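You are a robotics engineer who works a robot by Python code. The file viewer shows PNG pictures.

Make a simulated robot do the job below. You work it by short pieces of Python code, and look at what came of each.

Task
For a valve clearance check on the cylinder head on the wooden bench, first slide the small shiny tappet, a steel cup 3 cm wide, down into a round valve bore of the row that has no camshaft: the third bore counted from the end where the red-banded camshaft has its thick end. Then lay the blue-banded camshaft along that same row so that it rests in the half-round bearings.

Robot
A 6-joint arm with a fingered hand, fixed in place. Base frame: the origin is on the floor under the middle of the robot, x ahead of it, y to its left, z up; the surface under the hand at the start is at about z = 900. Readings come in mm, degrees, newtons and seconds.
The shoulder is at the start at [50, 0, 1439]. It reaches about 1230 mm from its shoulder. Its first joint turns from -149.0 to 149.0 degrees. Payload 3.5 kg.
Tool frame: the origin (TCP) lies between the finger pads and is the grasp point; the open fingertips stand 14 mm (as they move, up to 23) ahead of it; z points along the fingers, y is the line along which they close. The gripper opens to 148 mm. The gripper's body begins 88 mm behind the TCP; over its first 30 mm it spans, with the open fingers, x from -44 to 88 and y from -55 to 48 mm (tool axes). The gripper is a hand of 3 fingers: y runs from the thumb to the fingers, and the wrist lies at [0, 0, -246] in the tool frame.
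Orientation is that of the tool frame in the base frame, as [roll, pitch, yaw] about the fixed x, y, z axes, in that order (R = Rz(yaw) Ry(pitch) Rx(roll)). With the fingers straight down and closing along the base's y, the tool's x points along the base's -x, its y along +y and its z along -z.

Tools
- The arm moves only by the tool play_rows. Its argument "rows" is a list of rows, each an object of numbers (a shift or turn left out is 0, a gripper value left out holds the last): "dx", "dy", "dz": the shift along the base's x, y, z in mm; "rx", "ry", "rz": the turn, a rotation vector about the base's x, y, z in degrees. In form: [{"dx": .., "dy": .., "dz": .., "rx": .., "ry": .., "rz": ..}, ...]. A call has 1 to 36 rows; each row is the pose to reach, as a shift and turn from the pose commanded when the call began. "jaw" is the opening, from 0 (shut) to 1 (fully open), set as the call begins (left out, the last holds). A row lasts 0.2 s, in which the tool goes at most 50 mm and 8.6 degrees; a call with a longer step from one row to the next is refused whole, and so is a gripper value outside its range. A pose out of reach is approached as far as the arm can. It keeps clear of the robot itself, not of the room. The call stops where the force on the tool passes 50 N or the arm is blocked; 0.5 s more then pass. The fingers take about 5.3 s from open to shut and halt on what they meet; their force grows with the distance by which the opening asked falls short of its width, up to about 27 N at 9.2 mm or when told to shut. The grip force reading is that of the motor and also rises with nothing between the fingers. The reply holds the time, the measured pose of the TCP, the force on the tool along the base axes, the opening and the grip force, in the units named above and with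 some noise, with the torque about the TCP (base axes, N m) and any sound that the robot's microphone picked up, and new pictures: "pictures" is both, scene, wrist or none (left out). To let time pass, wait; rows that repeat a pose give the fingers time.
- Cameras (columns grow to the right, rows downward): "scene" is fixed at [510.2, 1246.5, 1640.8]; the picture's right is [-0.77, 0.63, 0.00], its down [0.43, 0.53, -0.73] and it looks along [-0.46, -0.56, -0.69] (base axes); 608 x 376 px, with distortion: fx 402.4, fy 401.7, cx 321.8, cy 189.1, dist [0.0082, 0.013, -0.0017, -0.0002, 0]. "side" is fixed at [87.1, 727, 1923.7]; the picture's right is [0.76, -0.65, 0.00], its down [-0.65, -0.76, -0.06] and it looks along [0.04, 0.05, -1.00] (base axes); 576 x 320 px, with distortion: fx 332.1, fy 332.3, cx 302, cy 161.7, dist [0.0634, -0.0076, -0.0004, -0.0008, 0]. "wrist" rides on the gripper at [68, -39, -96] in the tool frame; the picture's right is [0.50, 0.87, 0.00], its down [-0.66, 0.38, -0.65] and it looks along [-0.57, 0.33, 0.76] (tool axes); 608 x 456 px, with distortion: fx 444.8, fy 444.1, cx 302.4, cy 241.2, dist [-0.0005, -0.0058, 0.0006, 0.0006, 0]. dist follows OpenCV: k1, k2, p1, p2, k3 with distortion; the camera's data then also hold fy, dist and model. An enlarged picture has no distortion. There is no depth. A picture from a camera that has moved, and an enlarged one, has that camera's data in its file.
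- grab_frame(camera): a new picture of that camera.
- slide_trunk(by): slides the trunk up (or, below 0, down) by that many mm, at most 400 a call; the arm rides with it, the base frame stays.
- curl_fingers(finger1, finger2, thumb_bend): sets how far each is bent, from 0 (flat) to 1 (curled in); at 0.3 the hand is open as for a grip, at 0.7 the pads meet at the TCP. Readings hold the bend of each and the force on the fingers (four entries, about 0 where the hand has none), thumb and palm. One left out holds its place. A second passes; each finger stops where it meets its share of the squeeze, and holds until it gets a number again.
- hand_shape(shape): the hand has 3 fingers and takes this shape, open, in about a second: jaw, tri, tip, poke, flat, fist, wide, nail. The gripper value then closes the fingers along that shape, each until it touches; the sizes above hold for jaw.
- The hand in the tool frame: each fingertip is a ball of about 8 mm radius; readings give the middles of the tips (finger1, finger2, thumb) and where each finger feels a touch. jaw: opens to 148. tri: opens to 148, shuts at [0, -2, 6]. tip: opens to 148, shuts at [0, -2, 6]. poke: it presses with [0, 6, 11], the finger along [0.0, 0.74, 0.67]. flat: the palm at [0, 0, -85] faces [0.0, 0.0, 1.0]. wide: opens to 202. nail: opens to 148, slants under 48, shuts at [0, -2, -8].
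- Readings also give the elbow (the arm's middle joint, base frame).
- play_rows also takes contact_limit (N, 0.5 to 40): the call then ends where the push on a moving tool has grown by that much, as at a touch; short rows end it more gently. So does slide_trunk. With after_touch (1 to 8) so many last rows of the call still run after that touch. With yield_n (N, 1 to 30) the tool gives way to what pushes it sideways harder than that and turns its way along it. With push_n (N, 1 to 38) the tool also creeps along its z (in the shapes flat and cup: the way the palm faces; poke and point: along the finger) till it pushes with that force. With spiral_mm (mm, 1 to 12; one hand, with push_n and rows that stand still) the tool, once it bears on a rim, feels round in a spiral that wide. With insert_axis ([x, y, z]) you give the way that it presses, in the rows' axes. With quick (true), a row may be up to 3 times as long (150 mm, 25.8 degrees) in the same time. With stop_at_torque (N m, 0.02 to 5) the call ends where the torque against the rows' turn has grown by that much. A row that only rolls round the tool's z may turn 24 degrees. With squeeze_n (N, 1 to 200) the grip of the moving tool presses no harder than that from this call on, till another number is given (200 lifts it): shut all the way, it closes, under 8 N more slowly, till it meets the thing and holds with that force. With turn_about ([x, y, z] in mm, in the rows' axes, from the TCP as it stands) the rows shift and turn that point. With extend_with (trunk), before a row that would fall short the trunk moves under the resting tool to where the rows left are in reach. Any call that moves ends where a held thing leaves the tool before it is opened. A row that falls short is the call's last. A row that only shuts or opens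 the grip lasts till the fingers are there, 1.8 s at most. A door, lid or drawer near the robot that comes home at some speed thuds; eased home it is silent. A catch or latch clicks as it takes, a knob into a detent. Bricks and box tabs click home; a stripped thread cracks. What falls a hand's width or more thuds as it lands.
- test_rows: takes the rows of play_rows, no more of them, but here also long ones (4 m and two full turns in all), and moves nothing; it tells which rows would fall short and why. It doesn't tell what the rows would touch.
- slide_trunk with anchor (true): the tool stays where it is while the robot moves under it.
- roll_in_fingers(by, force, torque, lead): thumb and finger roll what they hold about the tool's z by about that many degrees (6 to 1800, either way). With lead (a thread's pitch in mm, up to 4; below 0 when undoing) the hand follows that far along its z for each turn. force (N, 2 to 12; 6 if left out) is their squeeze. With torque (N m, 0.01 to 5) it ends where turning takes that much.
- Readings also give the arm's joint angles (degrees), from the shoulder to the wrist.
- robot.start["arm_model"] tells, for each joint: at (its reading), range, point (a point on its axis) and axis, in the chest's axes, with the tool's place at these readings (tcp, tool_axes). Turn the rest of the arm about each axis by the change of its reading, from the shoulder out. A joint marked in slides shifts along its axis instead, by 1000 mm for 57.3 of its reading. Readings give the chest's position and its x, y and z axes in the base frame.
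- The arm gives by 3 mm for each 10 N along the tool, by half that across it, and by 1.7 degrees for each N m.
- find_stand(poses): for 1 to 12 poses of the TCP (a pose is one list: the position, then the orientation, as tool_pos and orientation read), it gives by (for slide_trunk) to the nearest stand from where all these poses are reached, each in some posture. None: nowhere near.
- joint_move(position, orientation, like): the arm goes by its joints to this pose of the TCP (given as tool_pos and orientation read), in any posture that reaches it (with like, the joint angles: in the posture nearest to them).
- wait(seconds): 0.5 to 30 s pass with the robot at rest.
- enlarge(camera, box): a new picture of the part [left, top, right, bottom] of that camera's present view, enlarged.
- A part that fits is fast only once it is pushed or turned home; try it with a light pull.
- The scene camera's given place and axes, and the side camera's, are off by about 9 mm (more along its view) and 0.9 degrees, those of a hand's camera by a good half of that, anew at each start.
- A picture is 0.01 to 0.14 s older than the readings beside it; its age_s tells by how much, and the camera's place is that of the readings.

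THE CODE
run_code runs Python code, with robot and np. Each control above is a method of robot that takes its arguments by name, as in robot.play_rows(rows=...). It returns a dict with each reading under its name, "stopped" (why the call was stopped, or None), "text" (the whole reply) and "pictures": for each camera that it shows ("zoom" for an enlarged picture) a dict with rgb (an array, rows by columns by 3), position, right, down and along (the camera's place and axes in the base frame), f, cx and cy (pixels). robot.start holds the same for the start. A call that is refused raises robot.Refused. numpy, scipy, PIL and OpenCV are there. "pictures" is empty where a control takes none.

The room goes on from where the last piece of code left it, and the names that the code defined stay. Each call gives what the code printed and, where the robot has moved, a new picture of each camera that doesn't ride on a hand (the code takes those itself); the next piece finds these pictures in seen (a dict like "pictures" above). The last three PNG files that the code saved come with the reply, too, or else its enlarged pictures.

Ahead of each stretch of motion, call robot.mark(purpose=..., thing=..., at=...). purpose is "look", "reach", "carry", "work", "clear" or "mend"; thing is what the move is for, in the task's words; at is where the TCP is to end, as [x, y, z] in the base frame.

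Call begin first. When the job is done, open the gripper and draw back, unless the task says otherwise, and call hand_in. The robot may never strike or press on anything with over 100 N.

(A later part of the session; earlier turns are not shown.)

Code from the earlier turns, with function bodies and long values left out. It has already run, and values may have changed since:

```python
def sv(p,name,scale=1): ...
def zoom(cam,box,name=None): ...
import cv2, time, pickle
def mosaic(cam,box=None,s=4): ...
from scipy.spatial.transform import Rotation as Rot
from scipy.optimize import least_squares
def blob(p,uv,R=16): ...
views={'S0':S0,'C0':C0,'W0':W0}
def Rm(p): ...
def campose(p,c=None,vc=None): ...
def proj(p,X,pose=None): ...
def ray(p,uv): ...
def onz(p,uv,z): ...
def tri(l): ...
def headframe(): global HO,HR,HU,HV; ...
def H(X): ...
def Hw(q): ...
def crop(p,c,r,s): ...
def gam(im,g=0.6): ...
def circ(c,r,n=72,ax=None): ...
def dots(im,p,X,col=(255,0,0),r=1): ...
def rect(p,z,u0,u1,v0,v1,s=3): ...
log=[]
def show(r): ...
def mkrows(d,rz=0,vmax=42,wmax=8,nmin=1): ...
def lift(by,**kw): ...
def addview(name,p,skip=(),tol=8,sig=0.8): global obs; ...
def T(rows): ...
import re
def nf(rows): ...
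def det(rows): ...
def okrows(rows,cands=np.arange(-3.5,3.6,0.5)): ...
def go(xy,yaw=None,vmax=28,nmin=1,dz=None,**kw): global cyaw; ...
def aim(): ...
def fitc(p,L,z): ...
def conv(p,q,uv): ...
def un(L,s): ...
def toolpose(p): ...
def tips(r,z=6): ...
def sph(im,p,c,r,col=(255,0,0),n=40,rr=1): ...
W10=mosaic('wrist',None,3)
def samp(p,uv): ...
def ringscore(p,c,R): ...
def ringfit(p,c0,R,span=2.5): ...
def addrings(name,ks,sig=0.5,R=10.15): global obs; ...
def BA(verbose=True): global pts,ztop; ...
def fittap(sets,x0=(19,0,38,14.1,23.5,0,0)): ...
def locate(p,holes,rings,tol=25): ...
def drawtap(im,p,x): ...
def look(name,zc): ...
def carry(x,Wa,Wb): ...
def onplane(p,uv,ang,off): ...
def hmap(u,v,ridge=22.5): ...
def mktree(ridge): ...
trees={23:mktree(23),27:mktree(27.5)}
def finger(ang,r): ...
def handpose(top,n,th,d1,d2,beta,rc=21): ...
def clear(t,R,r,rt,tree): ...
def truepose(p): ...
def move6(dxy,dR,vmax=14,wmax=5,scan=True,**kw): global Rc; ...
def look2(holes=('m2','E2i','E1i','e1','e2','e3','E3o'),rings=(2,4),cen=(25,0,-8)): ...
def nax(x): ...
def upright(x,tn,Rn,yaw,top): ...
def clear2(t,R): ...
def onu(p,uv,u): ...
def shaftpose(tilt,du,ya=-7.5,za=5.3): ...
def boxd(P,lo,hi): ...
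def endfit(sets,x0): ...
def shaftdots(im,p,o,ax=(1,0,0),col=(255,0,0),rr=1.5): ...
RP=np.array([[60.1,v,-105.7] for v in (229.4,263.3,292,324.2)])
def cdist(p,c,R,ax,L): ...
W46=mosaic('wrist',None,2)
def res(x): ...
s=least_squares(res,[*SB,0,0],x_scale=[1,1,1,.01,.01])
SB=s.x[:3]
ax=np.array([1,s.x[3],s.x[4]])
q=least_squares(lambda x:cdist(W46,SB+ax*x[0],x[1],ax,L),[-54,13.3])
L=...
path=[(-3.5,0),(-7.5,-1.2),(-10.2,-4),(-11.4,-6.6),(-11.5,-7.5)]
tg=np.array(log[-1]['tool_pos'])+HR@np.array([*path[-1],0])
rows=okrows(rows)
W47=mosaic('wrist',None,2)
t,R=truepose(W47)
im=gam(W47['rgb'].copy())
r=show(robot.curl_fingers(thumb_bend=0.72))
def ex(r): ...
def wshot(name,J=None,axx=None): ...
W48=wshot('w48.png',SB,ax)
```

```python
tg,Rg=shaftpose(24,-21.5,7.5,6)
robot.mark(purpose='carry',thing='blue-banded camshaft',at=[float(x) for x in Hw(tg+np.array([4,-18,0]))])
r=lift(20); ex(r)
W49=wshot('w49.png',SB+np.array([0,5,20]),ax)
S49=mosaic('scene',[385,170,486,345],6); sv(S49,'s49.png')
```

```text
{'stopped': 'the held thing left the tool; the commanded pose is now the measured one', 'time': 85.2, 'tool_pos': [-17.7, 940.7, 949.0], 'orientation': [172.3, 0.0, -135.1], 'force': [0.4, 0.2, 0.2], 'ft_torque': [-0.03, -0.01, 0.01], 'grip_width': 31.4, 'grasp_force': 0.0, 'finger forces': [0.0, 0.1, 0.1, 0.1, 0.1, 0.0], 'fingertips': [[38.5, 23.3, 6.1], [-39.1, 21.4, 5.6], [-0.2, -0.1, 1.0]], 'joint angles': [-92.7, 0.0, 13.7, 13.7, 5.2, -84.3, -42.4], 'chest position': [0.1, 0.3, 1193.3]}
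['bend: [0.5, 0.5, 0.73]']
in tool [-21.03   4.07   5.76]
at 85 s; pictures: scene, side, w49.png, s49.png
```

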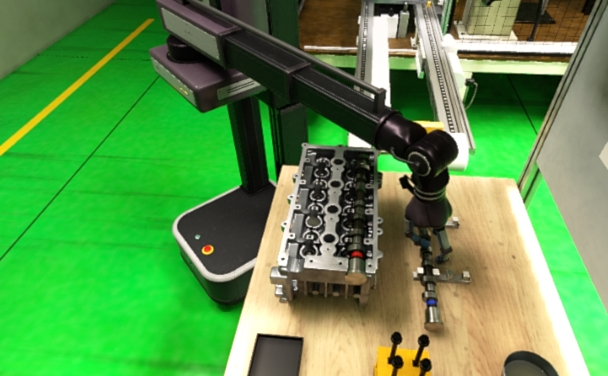

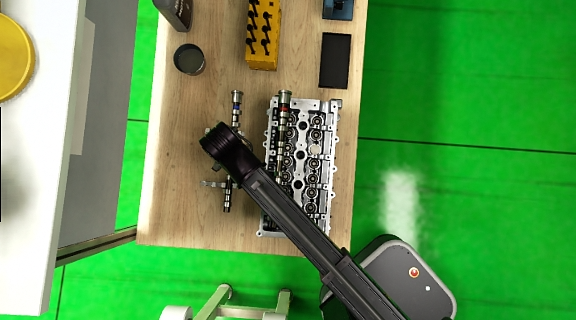

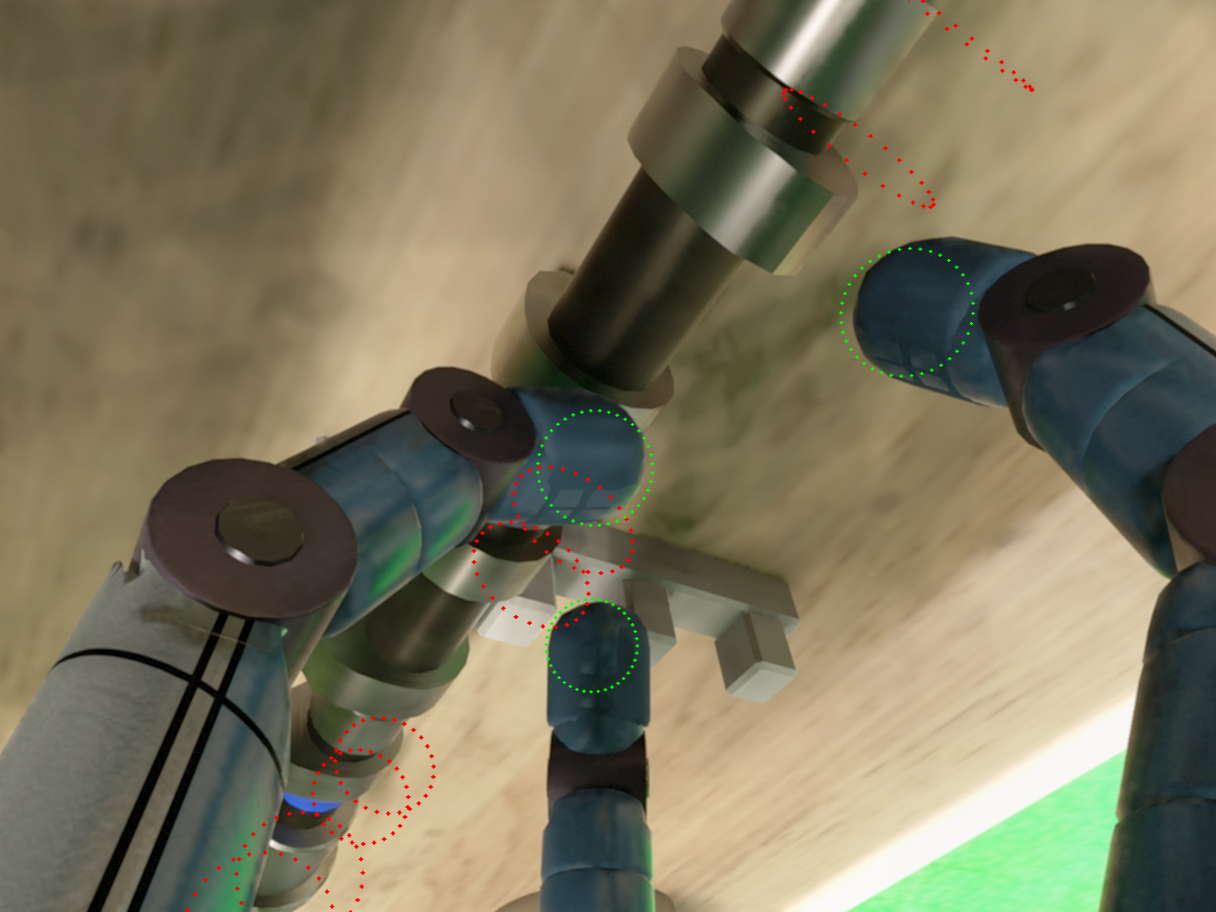

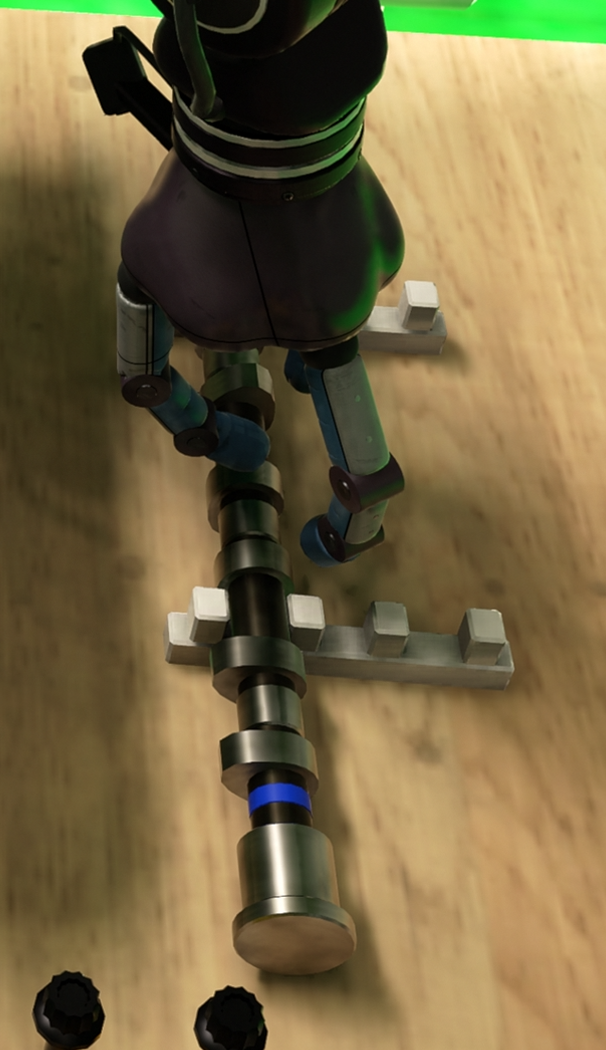

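```python
Rc=Rot.from_euler('xyz',r['orientation'],degrees=True)
for i,q in list(enumerate(log))[-16:]:
    print(i,[l for l in q['text'].split('\n') if l.startswith(('time','tool_pos','orient','force','mean','ft_t','grip_w','grasp','finger','touch','bend','chest pos','sound','heard'))]); print()
print(r['text'])
```

```text
45 ['time: 60.1', 'tool_pos: [159.5, 776.3, 1044.0]', 'orientation: [-166.4, 1.1, 91.3]', 'force: [1.0, -0.4, -0.1]', 'ft_torque: [0.0, -0.02, 0.0]', 'grip_width: 75.9', 'grasp_force: 0.9', 'bend: [0.6, 0.61, 0.36]', 'finger forces: [1.4, 1.3, 0.1, 0.0, 0.0, 0.1]', 'fingertips: [[22.4, 12.3, 8.3], [-19.0, 9.8, 8.1], [-0.4, -76.1, 5.9]]', 'touch: [[14.6, 9.9, 8.3], [-12.6, 9.1, 9.6], -]', 'chest position: [0.2, -0.3, 1284.5]']

46 ['time: 60.8', 'tool_pos: [160.9, 777.2, 1042.4]', 'orientation: [-166.4, 1.1, 91.3]', 'force: [0.2, 0.9, 2.6]', 'ft_torque: [-0.11, -0.03, 0.01]', 'grip_width: 75.8', 'grasp_force: 3.7', 'bend: [0.6, 0.62, 0.36]', 'finger forces: [1.7, 5.4, 0.0, 0.1, 0.1, 0.1]', 'fingertips: [[22.4, 12.3, 8.3], [-18.8, 10.6, 8.6], [-0.4, -76.1, 5.9]]', 'touch: [[14.4, 9.8, 8.1], [-18.7, 12.1, 11.2], -]', 'chest position: [-0.0, -0.9, 1281.1]']

47 ['time: 61.6', 'tool_pos: [160.4, 778.1, 1045.5]', 'orientation: [-166.4, 1.1, 91.3]', 'force: [0.7, -0.3, -0.1]', 'ft_torque: [0.0, 0.01, 0.0]', 'grip_width: 75.7', 'grasp_force: 0.5', 'bend: [0.6, 0.61, 0.36]', 'finger forces: [0.9, 1.1, 0.1, 0.0, 0.1, 0.0]', 'fingertips: [[22.4, 12.3, 8.3], [-19.7, 10.1, 9.8], [-0.4, -76.1, 5.9]]', 'touch: [[15.3, 9.9, 8.4], [-12.4, 9.3, 8.6], -]', 'chest position: [0.5, 0.4, 1284.3]']

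48 ['time: 63.1', 'tool_pos: [160.5, 778.2, 1045.5]', 'orientation: [-166.4, 1.1, 91.3]', 'force: [0.1, 0.6, 0.9]', 'mean force: [-0.53, 0.2, 0.51]', 'ft_torque: [-0.01, -0.03, -0.02]', 'grip_width: 77.0', 'grasp_force: 0.3', 'bend: [0.59, 0.61, 0.36]', 'finger forces: [0.0, 1.2, 0.0, 0.0, 0.0, 0.1]', 'fingertips: [[23.1, 12.5, 8.7], [-20.9, 11.3, 6.8], [-0.4, -76.1, 5.9]]', 'touch: [-, [-29.8, 19.3, 5.7], -]', 'chest position: [0.5, 0.4, 1284.3]']

49 ['time: 64.2', 'tool_pos: [160.8, 778.2, 1092.5]', 'orientation: [-166.4, 1.1, 91.3]', 'force: [0.0, -0.7, 0.4]', 'ft_torque: [0.0, -0.01, -0.01]', 'grip_width: 79.0', 'grasp_force: 0.0', 'bend: [0.59, 0.61, 0.36]', 'finger forces: [0.1, 0.0, 0.0, 0.0, 0.0, 0.0]', 'fingertips: [[23.9, 14.2, 6.1], [-21.9, 12.4, 6.1], [-0.4, -76.1, 5.9]]', 'chest position: [-0.2, 0.0, 1330.7]']

50 ['time: 69.9', 'tool_pos: [-12.8, 952.8, 1086.8]', 'orientation: [172.4, 0.1, -135.1]', 'force: [-0.5, 0.3, -0.6]', 'ft_torque: [-0.01, -0.03, -0.01]', 'grip_width: 42.1', 'grasp_force: 0.0', 'bend: [0.59, 0.59, 0.58]', 'finger forces: [0.1, 0.0, 0.0, 0.1, 0.1, 0.0]', 'fingertips: [[23.9, 14.2, 6.1], [-24.2, 14.0, 6.2], [0.6, -28.8, 6.1]]', 'chest position: [-0.2, 0.0, 1330.9]']

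51 ['time: 72.0', 'tool_pos: [-13.9, 953.3, 958.1]', 'orientation: [172.3, 0.0, -135.1]', 'force: [-0.1, 0.1, -0.1]', 'ft_torque: [0.02, -0.04, 0.04]', 'grip_width: 42.1', 'grasp_force: 0.1', 'bend: [0.59, 0.59, 0.58]', 'finger forces: [0.0, 0.0, 0.0, 0.0, 0.1, 0.0]', 'fingertips: [[23.9, 14.2, 6.1], [-24.2, 14.0, 6.2], [0.6, -28.8, 6.1]]', 'chest position: [1.0, -0.1, 1202.1]']

52 ['time: 72.6', 'tool_pos: [-14.4, 954.0, 959.0]', 'orientation: [172.3, -0.1, -135.1]', 'force: [0.9, -1.0, 0.5]', 'ft_torque: [0.0, 0.02, -0.01]', 'grip_width: 42.1', 'grasp_force: 0.0', 'bend: [0.59, 0.59, 0.58]', 'finger forces: [0.1, 0.0, 0.0, 0.1, 0.0, 0.0]', 'fingertips: [[23.9, 14.2, 6.1], [-24.2, 14.0, 6.2], [0.6, -28.8, 6.1]]', 'chest position: [1.0, -0.1, 1202.0]']

53 ['time: 74.9', 'tool_pos: [-15.1, 954.4, 931.2]', 'orientation: [172.3, 0.0, -135.1]', 'force: [-0.4, 0.5, -0.3]', 'ft_torque: [0.04, 0.0, 0.01]', 'grip_width: 42.1', 'grasp_force: 0.0', 'bend: [0.59, 0.59, 0.58]', 'finger forces: [0.1, 0.0, 0.0, 0.0, 0.0, 0.1]', 'fingertips: [[23.9, 14.2, 6.1], [-24.2, 14.0, 6.2], [0.6, -28.8, 6.1]]', 'chest position: [-0.5, 0.7, 1174.4]']

54 ['time: 77.5', 'tool_pos: [-15.8, 953.5, 930.7]', 'orientation: [172.3, -0.1, -135.2]', 'force: [-1.8, 3.1, 0.8]', 'mean force: [-0.55, 1.27, 0.41]', 'ft_torque: [0.02, 0.06, -0.1]', 'grip_width: 24.5', 'grasp_force: 26.9', 'bend: [0.69, 0.73, 0.61]', 'finger forces: [0.0, 28.5, 0.1, 0.0, 24.3, 0.0]', 'fingertips: [[10.2, 9.4, 0.6], [0.7, 5.3, 3.1], [-0.3, -24.2, 4.7]]', 'touch: [-, [2.2, 4.4, 4.0], [0.3, -19.9, 4.5]]', 'chest position: [0.4, -0.3, 1174.0]']

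55 ['time: 78.6', 'tool_pos: [-14.0, 953.5, 945.0]', 'orientation: [172.2, 0.0, -135.3]', 'force: [-0.7, 0.8, -10.1]', 'ft_torque: [0.12, 0.03, -0.12]', 'grip_width: 24.1', 'grasp_force: 26.8', 'bend: [0.69, 0.73, 0.61]', 'finger forces: [0.1, 0.0, 0.1, 0.0, 21.8, 0.1]', 'fingertips: [[10.2, 8.9, 2.7], [1.0, 4.8, 3.0], [-0.3, -24.2, 4.7]]', 'touch: [-, -, [-0.2, -18.6, 5.7]]', 'chest position: [0.2, 0.4, 1189.2]']

56 ['time: 79.4', 'tool_pos: [-16.5, 955.0, 932.9]', 'orientation: [172.0, -0.1, -135.1]', 'force: [-1.0, 2.4, 0.9]', 'ft_torque: [-0.01, 0.07, -0.11]', 'grip_width: 23.9', 'grasp_force: 27.2', 'bend: [0.69, 0.73, 0.61]', 'finger forces: [0.0, 0.0, 0.1, 0.0, 23.0, 0.0]', 'fingertips: [[9.5, 9.6, 1.6], [0.6, 5.9, 2.1], [-0.3, -24.2, 4.7]]', 'touch: [-, -, [0.0, -19.5, 5.4]]', 'chest position: [-0.2, 0.7, 1176.8]']

57 ['time: 81.0', 'tool_pos: [-13.7, 953.2, 930.1]', 'orientation: [172.4, 0.1, -135.2]', 'force: [1.1, -2.3, -0.3]', 'mean force: [-2.77, 0.29, 1.87]', 'ft_torque: [-0.01, 0.01, -0.06]', 'grip_width: 51.3', 'grasp_force: 1.4', 'bend: [0.5, 0.49, 0.57]', 'finger forces: [0.0, 2.8, 0.0, 0.0, 0.0, 0.0]', 'fingertips: [[39.3, 22.2, 6.0], [-38.3, 25.4, 6.9], [-0.5, -31.7, 5.6]]', 'touch: [-, [-40.5, 34.3, 3.7], -]', 'chest position: [0.3, 0.3, 1174.4]']

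58 ['time: 82.4', 'tool_pos: [-18.3, 941.0, 929.4]', 'orientation: [172.4, -0.1, -135.2]', 'force: [-0.3, 0.6, 0.9]', 'ft_torque: [0.01, 0.03, 0.0]', 'grip_width: 51.9', 'grasp_force: 0.0', 'bend: [0.5, 0.5, 0.57]', 'finger forces: [0.1, 0.1, 0.1, 0.0, 0.0, 0.0]', 'fingertips: [[39.3, 22.2, 6.0], [-38.7, 22.3, 6.2], [0.4, -32.9, 6.3]]', 'chest position: [0.1, 0.2, 1174.4]']

59 ['time: 83.9', 'tool_pos: [-13.6, 937.8, 928.9]', 'orientation: [172.7, 0.0, -135.1]', 'force: [4.6, -6.9, -0.2]', 'mean force: [3.0, -4.03, -0.25]', 'ft_torque: [-0.02, -0.12, 0.04]', 'grip_width: 38.9', 'grasp_force: 22.4', 'bend: [0.49, 0.49, 0.69]', 'finger forces: [8.7, 8.9, 0.1, 0.0, 26.4, 0.0]', 'fingertips: [[39.0, 24.8, 6.6], [-39.1, 25.4, 5.3], [-0.2, -12.3, 7.2]]', 'touch: [[38.8, 19.9, 5.8], [-38.7, 19.8, 6.3], [-0.4, -7.0, 8.2]]', 'chest position: [0.5, 0.2, 1174.4]']

60 ['time: 85.2', 'tool_pos: [-17.7, 940.7, 949.0]', 'orientation: [172.3, 0.0, -135.1]', 'force: [0.4, 0.2, 0.2]', 'ft_torque: [-0.03, -0.01, 0.01]', 'grip_width: 31.4', 'grasp_force: 0.0', 'bend: [0.5, 0.5, 0.73]', 'finger forces: [0.0, 0.1, 0.1, 0.1, 0.1, 0.0]', 'fingertips: [[38.5, 23.3, 6.1], [-39.1, 21.4, 5.6], [-0.2, -0.1, 1.0]]', 'chest position: [0.1, 0.3, 1193.3]']

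time: 85.2
tool_pos: [-17.7, 940.7, 949.0]
orientation: [172.3, 0.0, -135.1]
force: [0.4, 0.2, 0.2]
ft_torque: [-0.03, -0.01, 0.01]
grip_width: 31.4
grasp_force: 0.0
shape: fingers
bend: [0.5, 0.5, 0.73]
finger forces: [0.0, 0.1, 0.1, 0.1, 0.1, 0.0]
fingertips: [[38.5, 23.3, 6.1], [-39.1, 21.4, 5.6], [-0.2, -0.1, 1.0]]
joint angles: [-92.7, 0.0, 13.7, 13.7, 5.2, -84.3, -42.4]
elbow: [10.0, 816.5, 1196.1]
trunk travel left (down, up): [-709.0, 261.0]
chest position: [0.1, 0.3, 1193.3]
chest axes: [[1.0, 0.0004, 0.0], [-0.0004, 1.0, -0.0002], [0.0, 0.0002, 1.0]]
stopped: the held thing left the tool; the commanded pose is now the measured one
at 85 s; pictures: none, as the robot has not moved
```

```python
def face(p,o,du,R=24,s=10,g=0.5):
    vv,zz=np.meshgrid(np.arange(-R,R,1/s),np.arange(R,-R,-1/s))
    uv=proj(p,Hw(np.stack([np.full_like(vv,o[0]+du),vv+o[1],zz+o[2]],-1))).astype(np.float32)
    im=gam(cv2.remap(p['rgb'],uv[...,0],uv[...,1],cv2.INTER_CUBIC),g)
    for rr in (9,13.3):
        for a in np.linspace(0,2*np.pi,36,endpoint=False): cv2.circle(im,(int((R+rr*np.cos(a))*s),int((R-rr*np.sin(a))*s)),1,(255,0,0),-1)
    cv2.putText(im,str(du),(5,20),0,0.7,(255,0,0),2)
    return im
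im=gam(W49['rgb'].copy()); SC=SB+np.array([-0.5,2.5,0]); shaftdots(im,W49,SC,ax); dots(im,W49,Hw(RP),(0,0,255),4); sv(im,'w49.png')
sv(np.vstack([np.hstack([face(W49,SC,d) for d in (-25.5,12.4,54.5)]),np.hstack([face(W47,SB,d) for d in (-25.5,12.4,54.5)]),np.hstack([face(S49,SC,d) for d in (-12.8,25.3,67.3)])]),'faces.png')
```

```text
at 85 s; pictures: w49.png, faces.png
```

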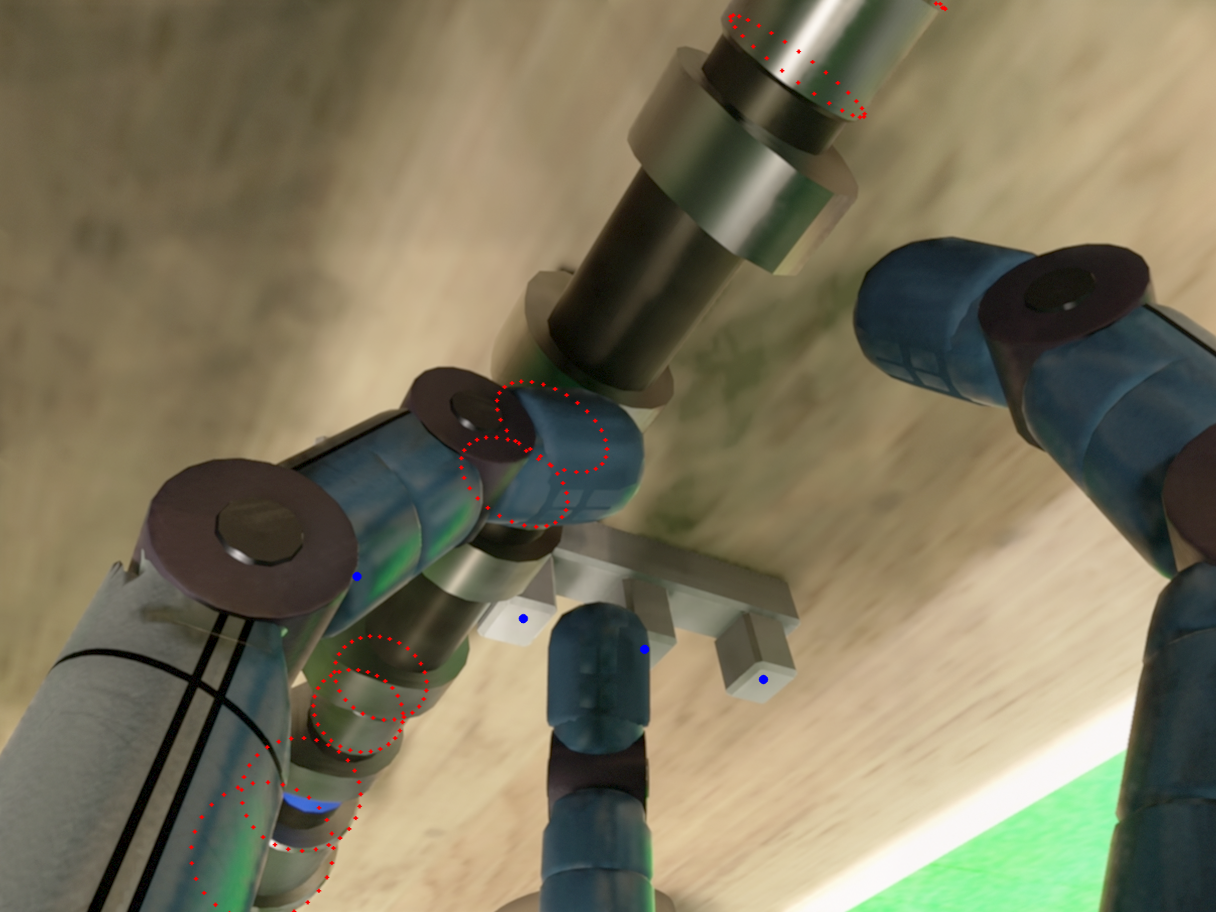

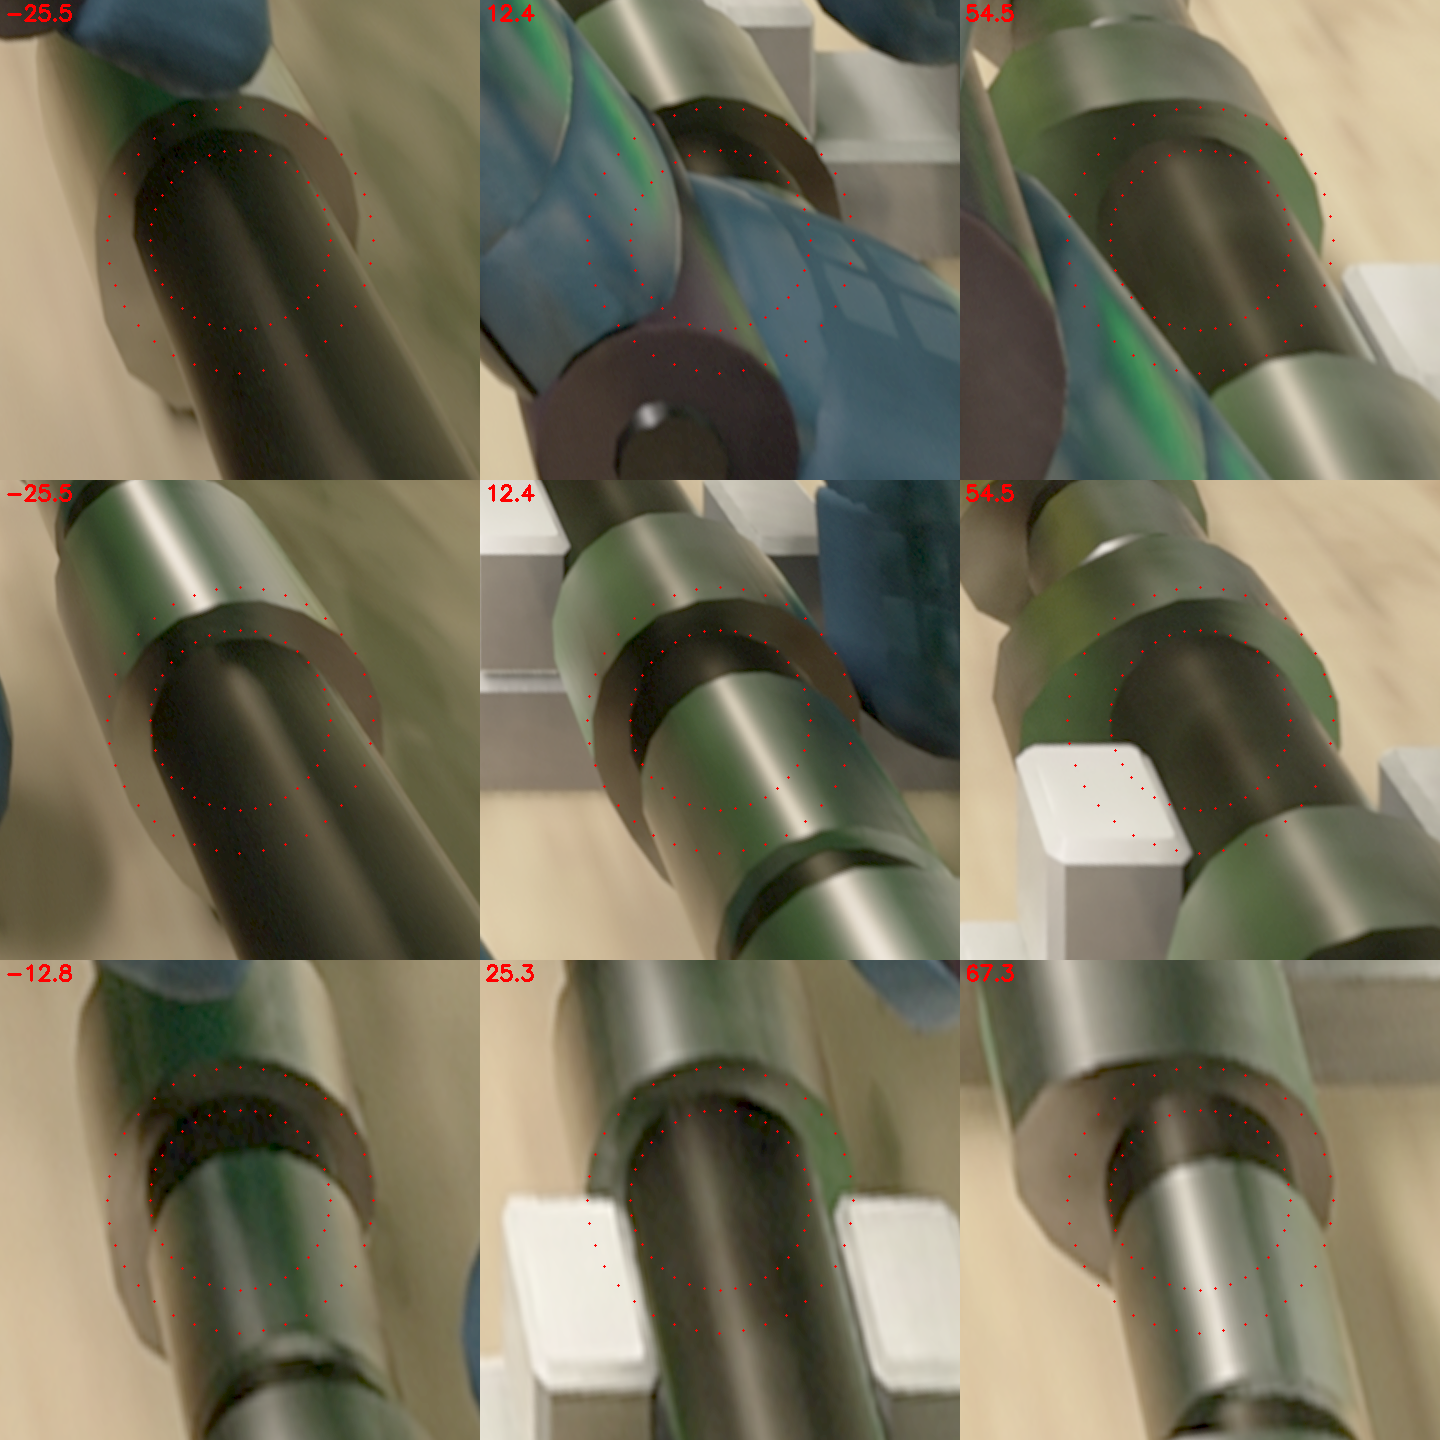

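```python
print(robot.start['arm_model'])
t,R=truepose(W49); print(t-SC)
for tilt in (0,8,14,20,26,30):
    tg,Rg=shaftpose(tilt,-21.3,-1,2)
    P=Hw(tg+SC); O=Rot.from_matrix(HR@Rg).as_euler('xyz',degrees=True)
    print(tilt,P,O,robot.find_stand(poses=[[*map(float,P),*map(float,O)]])['text'])
T=trees[22].data; print(T.shape,T.min(0),T.max(0)); print(np.unique(T[:,2].round(),return_counts=True))
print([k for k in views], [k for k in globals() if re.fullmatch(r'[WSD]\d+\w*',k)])
```

```text
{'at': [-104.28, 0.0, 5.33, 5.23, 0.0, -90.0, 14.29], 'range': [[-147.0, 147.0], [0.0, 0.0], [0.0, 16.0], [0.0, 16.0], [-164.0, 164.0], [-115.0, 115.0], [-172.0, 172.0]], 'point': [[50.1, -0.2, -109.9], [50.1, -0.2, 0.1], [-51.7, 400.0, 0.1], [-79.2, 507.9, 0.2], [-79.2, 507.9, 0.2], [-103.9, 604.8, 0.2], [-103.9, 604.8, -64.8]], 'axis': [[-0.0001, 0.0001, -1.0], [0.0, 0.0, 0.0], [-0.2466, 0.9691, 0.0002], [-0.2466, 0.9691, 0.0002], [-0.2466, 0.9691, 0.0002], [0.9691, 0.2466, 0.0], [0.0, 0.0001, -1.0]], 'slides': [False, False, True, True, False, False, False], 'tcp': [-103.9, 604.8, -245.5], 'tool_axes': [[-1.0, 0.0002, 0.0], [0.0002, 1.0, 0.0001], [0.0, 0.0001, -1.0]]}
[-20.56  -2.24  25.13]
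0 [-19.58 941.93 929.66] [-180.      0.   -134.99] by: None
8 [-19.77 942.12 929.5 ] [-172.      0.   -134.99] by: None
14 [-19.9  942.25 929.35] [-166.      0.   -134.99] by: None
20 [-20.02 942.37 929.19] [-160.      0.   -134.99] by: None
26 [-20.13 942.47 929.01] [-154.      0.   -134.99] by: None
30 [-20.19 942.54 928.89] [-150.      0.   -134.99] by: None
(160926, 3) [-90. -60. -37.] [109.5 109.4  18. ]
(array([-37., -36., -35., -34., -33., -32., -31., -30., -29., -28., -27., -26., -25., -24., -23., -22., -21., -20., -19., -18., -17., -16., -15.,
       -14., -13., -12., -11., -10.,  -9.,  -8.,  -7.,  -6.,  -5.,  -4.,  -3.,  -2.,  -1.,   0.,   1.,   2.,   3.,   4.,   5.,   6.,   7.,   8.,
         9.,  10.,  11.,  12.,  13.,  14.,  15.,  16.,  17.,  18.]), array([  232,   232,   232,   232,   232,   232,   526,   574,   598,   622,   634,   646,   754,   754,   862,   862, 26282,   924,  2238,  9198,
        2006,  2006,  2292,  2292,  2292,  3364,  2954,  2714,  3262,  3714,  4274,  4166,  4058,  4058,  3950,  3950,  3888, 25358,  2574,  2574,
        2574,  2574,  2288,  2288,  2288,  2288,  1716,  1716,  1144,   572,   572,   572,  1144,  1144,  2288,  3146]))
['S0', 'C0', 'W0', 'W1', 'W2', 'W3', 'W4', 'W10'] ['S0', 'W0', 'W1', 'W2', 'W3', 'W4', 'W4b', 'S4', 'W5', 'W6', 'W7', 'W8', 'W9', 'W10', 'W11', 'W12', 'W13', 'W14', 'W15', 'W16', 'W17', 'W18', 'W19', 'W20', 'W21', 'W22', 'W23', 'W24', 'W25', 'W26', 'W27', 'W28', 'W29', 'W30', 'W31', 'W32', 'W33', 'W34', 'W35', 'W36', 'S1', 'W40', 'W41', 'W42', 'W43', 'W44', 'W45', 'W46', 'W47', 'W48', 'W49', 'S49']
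at 85 s; pictures: scene, side
```

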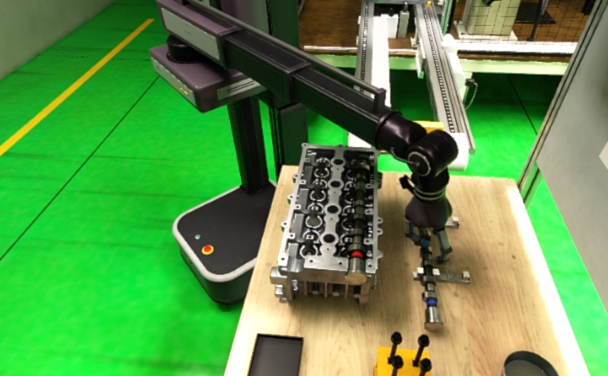

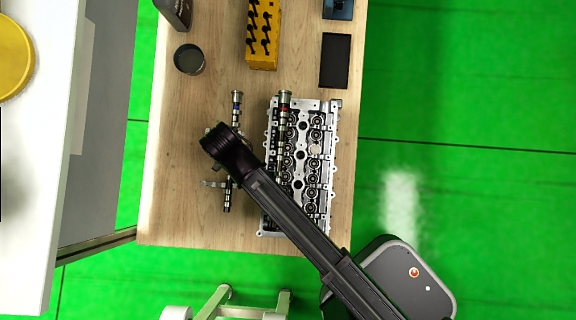

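```python
def fing2(ang,r,d):
    F=finger(ang,r); w=np.concatenate([np.linspace(1,.75,9),np.linspace(.75,.45,9)])[:,None]
    return F+w*np.array(d)
def hand(r,dy,rt,dzt): return [fing2(30,r,(0,dy,0)),fing2(150,r,(0,dy,0)),fing2(270,rt,(0,0,dzt))]
print('head')
for za in (2,0.5,-1):
  for tilt in (20,24,28,32):
    tg,Rg=shaftpose(tilt,-22,8,za); tg=tg+[4,-18,0]
    Fs=[F@Rg.T+tg for F in hand(43.5,4,10,-2.3)]
    print(za,tilt,[round(trees[22].query(F)[0].min()-8,1) for F in Fs],[trees[22].data[trees[22].query(F)[1][trees[22].query(F)[0].argmin()]].round().tolist() for F in Fs])
print('rack')
for tilt in (4,8,12):
  for ya,dy in ((-2,0),(4,1),(8,4)):
    tg,Rg=shaftpose(tilt,-22,ya,0.5); tg=tg+SC
    F=hand(43.5,dy,30,0)[1]@Rg.T+tg
    print(tilt,ya,(F[0]-SC).round(1),[round(boxd(F,[53.8,v-5.8,-140],[67,v+5.8,-106])-8,1) for v in (263,292)],round(boxd(F,[53,215,-140],[67,335,-120])-8,1))
def rows6(dxy,dR,vmax=14,wmax=5):
    rv=dR.as_rotvec(degrees=True)
    n=max(1,int(np.ceil(1.5*max(np.linalg.norm(dxy)/vmax,np.linalg.norm(rv)/wmax))))
    tt=np.arange(1,n+1)/n; s=3*tt**2-2*tt**3; rows=[]; z0=Rc.apply([0,0,246])[2]
    for k in s:
        z=(Rot.from_rotvec(rv*k,degrees=True)*Rc).apply([0,0,246])[2]
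        rows.append({a:float(b) for a,b in zip(('dx','dy','dz','rx','ry','rz'),(dxy[0]*k,dxy[1]*k,z-z0,*(rv*k)))})
    return rows
tn,Rn=truepose(W49)
for tilt in (4,8,12,15):
    tg,Rg=shaftpose(tilt,-22,-2,0.5); tg=tg+SC
    try: okrows(rows6((HR@(tg-tn))[:2],Rot.from_matrix(HR@Rg@Rn.T@HR.T)))
    except Exception as e: print(tilt,e)
D1=mosaic('side',[255,80,350,250],6)
sv(rect(D1,0,-120,120,-70,60,5),'d1.png')
sv(rect(W10,-19,-90,90,-60,50,6),'w10r.png')
```

```text
head
2 20 [np.float64(3.2), np.float64(3.2), np.float64(1.0)] [[-56.0, -3.0, -21.0], [20.0, -3.0, -21.0], [-18.0, -43.0, 0.0]]
2 24 [np.float64(2.1), np.float64(2.1), np.float64(1.9)] [[-56.0, -3.0, -21.0], [20.0, -3.0, -21.0], [-18.0, -43.0, 0.0]]
2 28 [np.float64(1.1), np.float64(1.1), np.float64(3.0)] [[-56.0, -4.0, -21.0], [20.0, -4.0, -21.0], [-18.0, -43.0, 0.0]]
2 32 [np.float64(0.2), np.float64(0.2), np.float64(4.1)] [[-56.0, -5.0, -21.0], [20.0, -5.0, -21.0], [-18.0, -43.0, 0.0]]
0.5 20 [np.float64(1.8), np.float64(1.8), np.float64(-0.1)] [[-56.0, -3.0, -21.0], [20.0, -3.0, -21.0], [-18.0, -43.0, 0.0]]
0.5 24 [np.float64(0.8), np.float64(0.8), np.float64(0.7)] [[-56.0, -4.0, -21.0], [20.0, -4.0, -21.0], [-18.0, -43.0, 0.0]]
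0.5 28 [np.float64(-0.2), np.float64(-0.2), np.float64(1.6)] [[-56.0, -5.0, -21.0], [20.0, -5.0, -21.0], [-18.0, -43.0, 0.0]]
0.5 32 [np.float64(-1.1), np.float64(-1.1), np.float64(2.7)] [[-56.0, -6.0, -21.0], [20.0, -6.0, -21.0], [-18.0, -43.0, 0.0]]
-1 20 [np.float64(0.4), np.float64(0.4), np.float64(-1.1)] [[-56.0, -4.0, -21.0], [20.0, -4.0, -21.0], [-18.0, -43.0, 0.0]]
-1 24 [np.float64(-0.6), np.float64(-0.6), np.float64(-0.5)] [[-56.0, -5.0, -21.0], [20.0, -5.0, -21.0], [-18.0, -43.0, 0.0]]
-1 28 [np.float64(-1.5), np.float64(-1.5), np.float64(0.3)] [[-56.0, -5.0, -21.0], [20.0, -5.0, -21.0], [-18.0, -43.0, 0.0]]
-1 32 [np.float64(-2.3), np.float64(-2.3), np.float64(1.3)] [[-56.0, -7.0, -21.0], [20.0, -7.0, -21.0], [-18.0, -43.0, 0.0]]
rack
4 -2 [15.7 23.3 -7.1] [np.float64(2.8), np.float64(5.2)] 5.1
4 4 [15.7 18.3 -6.8] [np.float64(0.8), np.float64(9.5)] 5.3
4 8 [15.7 17.3 -6.7] [np.float64(0.7), np.float64(11.0)] 5.3
8 -2 [15.7 22.8 -8.8] [np.float64(2.9), np.float64(3.7)] 4.5
8 4 [15.7 17.8 -8.1] [np.float64(0.4), np.float64(8.0)] 4.8
8 8 [15.7 16.8 -7.9] [np.float64(0.1), np.float64(9.6)] 4.9
12 -2 [ 15.7  22.1 -10.3] [np.float64(3.0), np.float64(2.1)] 3.8
12 4 [15.7 17.2 -9.3] [np.float64(0.2), np.float64(6.6)] 4.2
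12 8 [15.7 16.2 -9.1] [np.float64(-0.2), np.float64(8.2)] 4.3
ok [-2.  -1.5 -1.  -0.5  0.   0.5  1.   1.5  2.   2.5] dz 0.25 rows 4
ok [-2.5 -2.  -1.5 -1.  -0.5  0.   0.5  1.   1.5  2.   2.5] dz 0.0 rows 5
ok [-2.5 -1.  -0.5  0.   0.5  1.   1.5] dz 0.0 rows 6
15 no rows pass
at 85 s; pictures: scene, side, d1.png, w10r.png
```

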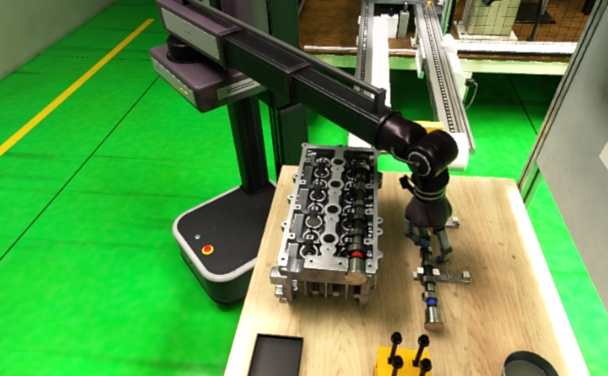

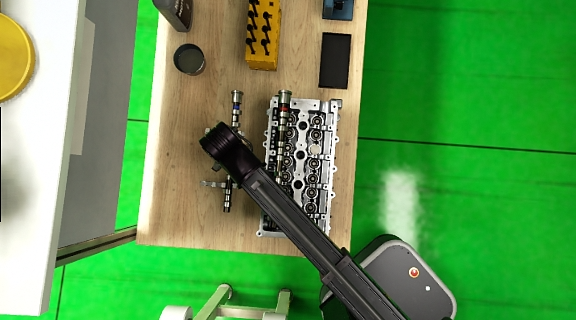

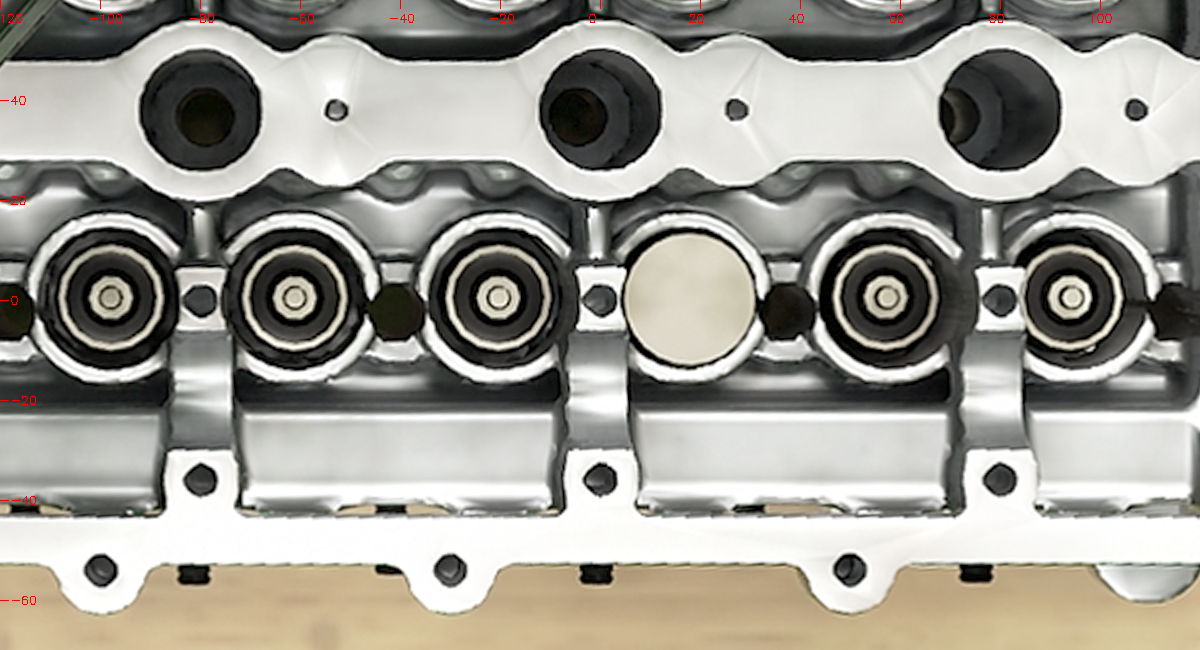

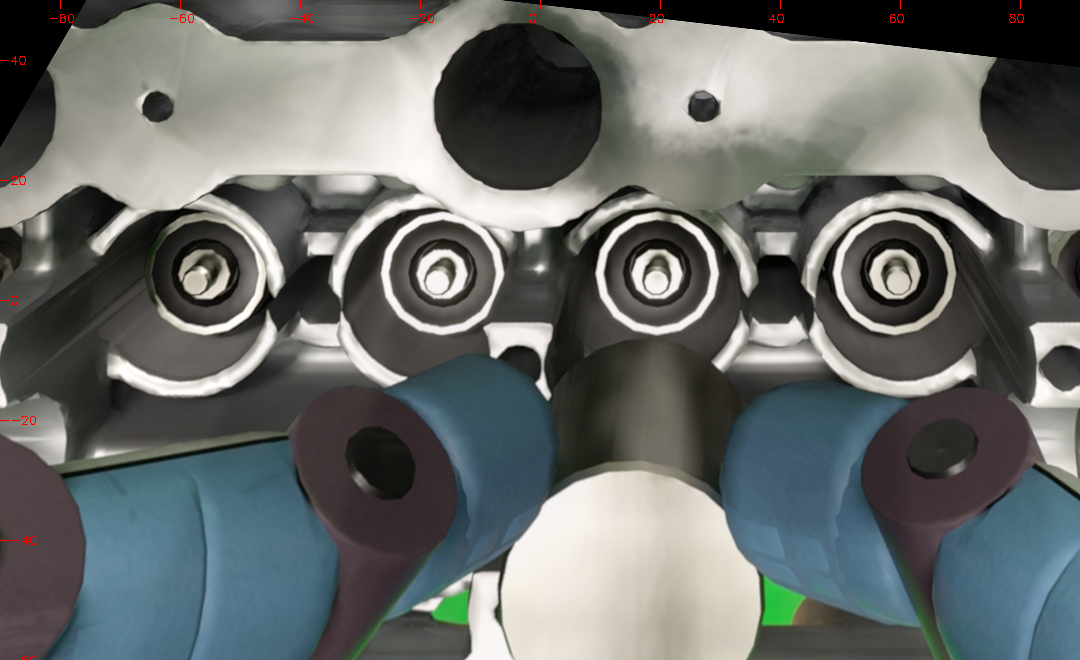

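```python
SC=SB+np.array([0,2.0,0.3])
tg,Rg=shaftpose(10,-22,-2.5,1); tg=tg+SC
robot.mark(purpose='mend',thing='blue-banded camshaft',at=[float(x) for x in Hw(tg)])
r=lift(5)
r=move6((HR@(tg-tn))[:2],Rot.from_matrix(HR@Rg@Rn.T@HR.T),jaw=0.48); ex(r)
W50=wshot('w50.png',SC,ax); t,R=truepose(W50); print(t-tg,R)
```

```text
{'stopped': None, 'time': 85.8, 'tool_pos': [-18.2, 939.5, 954.2], 'orientation': [172.3, 0.0, -135.1], 'force': [-0.4, 0.5, 0.2], 'ft_torque': [0.0, 0.01, -0.03], 'grip_width': 32.5, 'grasp_force': 0.1, 'finger forces': [0.0, 0.1, 0.0, 0.1, 0.0, 0.1], 'fingertips': [[38.5, 23.3, 6.1], [-39.1, 21.4, 5.6], [-0.3, -4.4, 4.0]], 'joint angles': [-92.8, 0.0, 13.7, 13.7, 5.2, -84.3, -42.4], 'chest position': [-0.2, -0.5, 1197.8]}
ok [-2.5 -2.  -1.5 -1.  -0.5  0.   0.5  1.   1.5  2. ] dz -0.25 rows 6
{'stopped': None, 'time': 87.7, 'tool_pos': [-22.0, 942.4, 955.3], 'orientation': [-170.3, -0.1, -135.1], 'force': [0.3, -1.1, 0.8], 'ft_torque': [0.04, 0.03, -0.05], 'grip_width': 70.1, 'grasp_force': 0.0, 'finger forces': [0.0, 0.0, 0.1, 0.1, 0.0, 0.0], 'fingertips': [[37.5, 20.7, 6.1], [-37.4, 20.6, 6.5], [0.6, -44.6, 6.1]], 'joint angles': [-95.9, 0.0, 15.4, 15.4, -6.1, -97.5, -39.4], 'chest position': [-0.3, -0.4, 1197.9]}
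["joints allow a turn about the tool's z of: [210.0, -130.0]"]
['bend: [0.51, 0.51, 0.51]']
in tool [-23.31   0.2   31.13]
[-1.31  2.42 30.17] [[-1.   -0.   -0.  ]
 [-0.    0.99 -0.17]
 [ 0.   -0.17 -0.99]]
at 88 s; pictures: scene, side, w50.png
```

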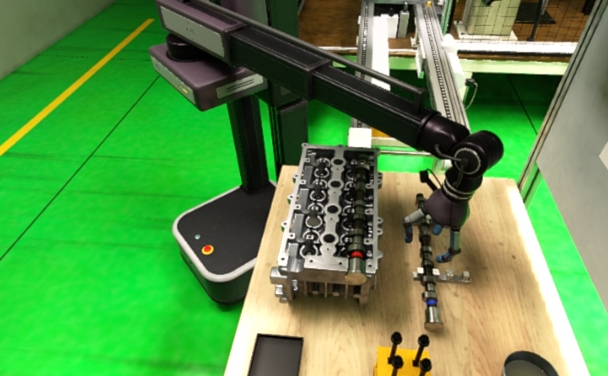

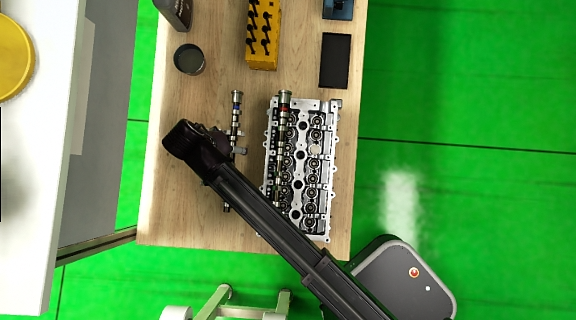

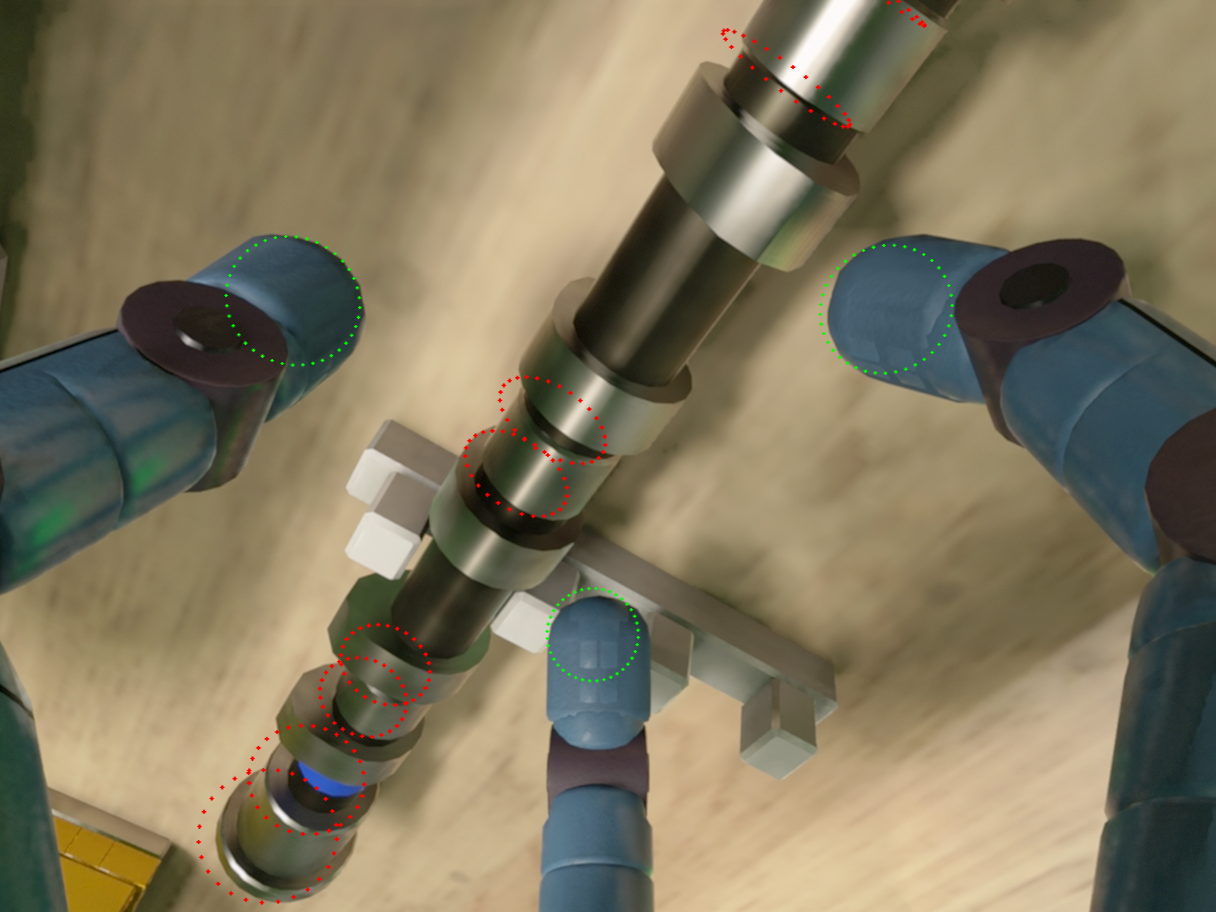

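```python
from scipy.ndimage import map_coordinates, gaussian_filter
def fitshaft(p,o,a=(0,0),name=None,skip=(),wins=(9,6,4,3),pri=0.03):
    g=[gaussian_filter(gam(p['rgb'],0.6)[...,c].astype(float),1.0) for c in range(3)]
    C=H(campose(p)[0]); Hh,Ww=g[0].shape
    def model(x):
        o=x[:3]; ax=np.array([1,x[3],x[4]]); ax/=np.linalg.norm(ax)
        e1=(C-o)-ax*((C-o)@ax); D=np.linalg.norm(e1); e1/=D; e2=np.cross(ax,e1); P=[];Q=[]
        for du,R,lim in ((7.05,10.4,65),(-72.95,10.4,60),(87.05,10.4,50),(162.3,19,70)):
            if du in skip: continue
            an=np.radians(np.linspace(-lim,lim,12))
            for L,e in ((P,0),(Q,0.02)): L.append(o+ax*du+R*(np.outer(np.cos(an+e),e1)+np.outer(np.sin(an+e),e2)))
        for d0,d1,R in ((-46,-34,9.05),(-85,-75,10.4)):
            for sg in (1,-1):
                if (d0,sg) in skip: continue
                th=sg*np.arccos(R/D); dd=np.linspace(d0,d1,6)
                for L,e in ((P,0),(Q,0.2)): L.append(o+np.outer(dd+e,ax)+R*(np.cos(th)*e1+np.sin(th)*e2))
        A=proj(p,Hw(np.vstack(P))); T=proj(p,Hw(np.vstack(Q)))-A; T/=np.linalg.norm(T,axis=1)[:,None]
        return A,np.stack([T[:,1],-T[:,0]],1)
    x=np.array([*o,*a],float); x0=x.copy()
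    for w in wins:
        A,N=model(x); ss=np.arange(-w,w+.01,0.25); S=A[:,None]+N[:,None]*ss[None,:,None]
        gr=sum(np.abs(np.gradient(map_coordinates(c,[S[...,1],S[...,0]],order=1,mode='nearest'),axis=1)) for c in g)
        k=gr.argmax(1); E=S[np.arange(len(A)),k]; ok=(k>0)&(k<len(ss)-1)&(A[:,0]>8)&(A[:,0]<Ww-8)&(A[:,1]>8)&(A[:,1]<Hh-8)&(gr.max(1)>1.0)
        s=least_squares(lambda y:np.concatenate([(((model(y)[0]-E)*N).sum(1))[ok],(y[3:]-x0[3:])/pri]),x,loss='cauchy',f_scale=1.0,x_scale=[1,1,1,.01,.01]); x=s.x
    t,R=truepose(p); ax=np.array([1,x[3],x[4]]); ax/=np.linalg.norm(ax)
    print('n',ok.sum(),'med',np.median(np.abs(s.fun)).round(2),'J',x[:3],'yaw,pitch',np.degrees(x[3:]),'in tool',R.T@(x[:3]-t),np.degrees(R.T@ax)[1:])
    if name:
        im=gam(p['rgb'].copy())
        for uv in model(x)[0]: cv2.circle(im,tuple(int(round(q)) for q in uv),2,(255,0,0),-1)
        for uv in E[ok]: cv2.circle(im,tuple(int(round(q)) for q in uv),1,(0,255,255),-1)
        sv(im,name)
    return x[:3],ax
fitshaft(W46,SB); fitshaft(W47,SB); fitshaft(W48,SB+[0,3.3,0])
SD,axd=fitshaft(W50,SC+[-0.5,2.8,0],name='w50.png')
print('posts', [ (H(onz(W50,uv,Hw(SD+[0,0,4.8])[2]))-SD).round(1) for uv in ((492,628),(535,652),(515,593),(346,550),(392,579),(420,540),(371,512))])
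```

```text
n 38 med 0.25 J [  24.26  244.89 -111.19] yaw,pitch [-0.12 -0.05] in tool [-9.5  -7.49  4.2 ] [0.15 0.07]
n 52 med 0.46 J [  23.53  245.13 -111.46] yaw,pitch [ 0.22 -0.03] in tool [-20.96  -1.13   4.93] [0.24 0.03]
n 53 med 0.5 J [  23.33  248.58 -110.4 ] yaw,pitch [ 0.2  -0.25] in tool [-20.66   6.68   5.21] [0.34 0.24]
code93:15: RuntimeWarning: invalid value encountered in arccos
  th=sg*np.arccos(R/D); dd=np.linspace(d0,d1,6)
n 59 med 0.42 J [  23.46  250.14 -110.97] yaw,pitch [ 0.14 -0.34] in tool [-22.45   3.3   30.74] [0.16 0.3 ]
posts [array([42.7, 10.1,  4.8]), array([43.1, 20.5,  4.8]), array([30.9,  9.4,  4.8]), array([ 42.3, -23.1,   4.8]), array([ 43.6, -12.5,   4.8]), array([ 30.4, -11.9,   4.8]), array([ 30. , -22.5,   4.8])]
at 88 s; pictures: w50.png
```

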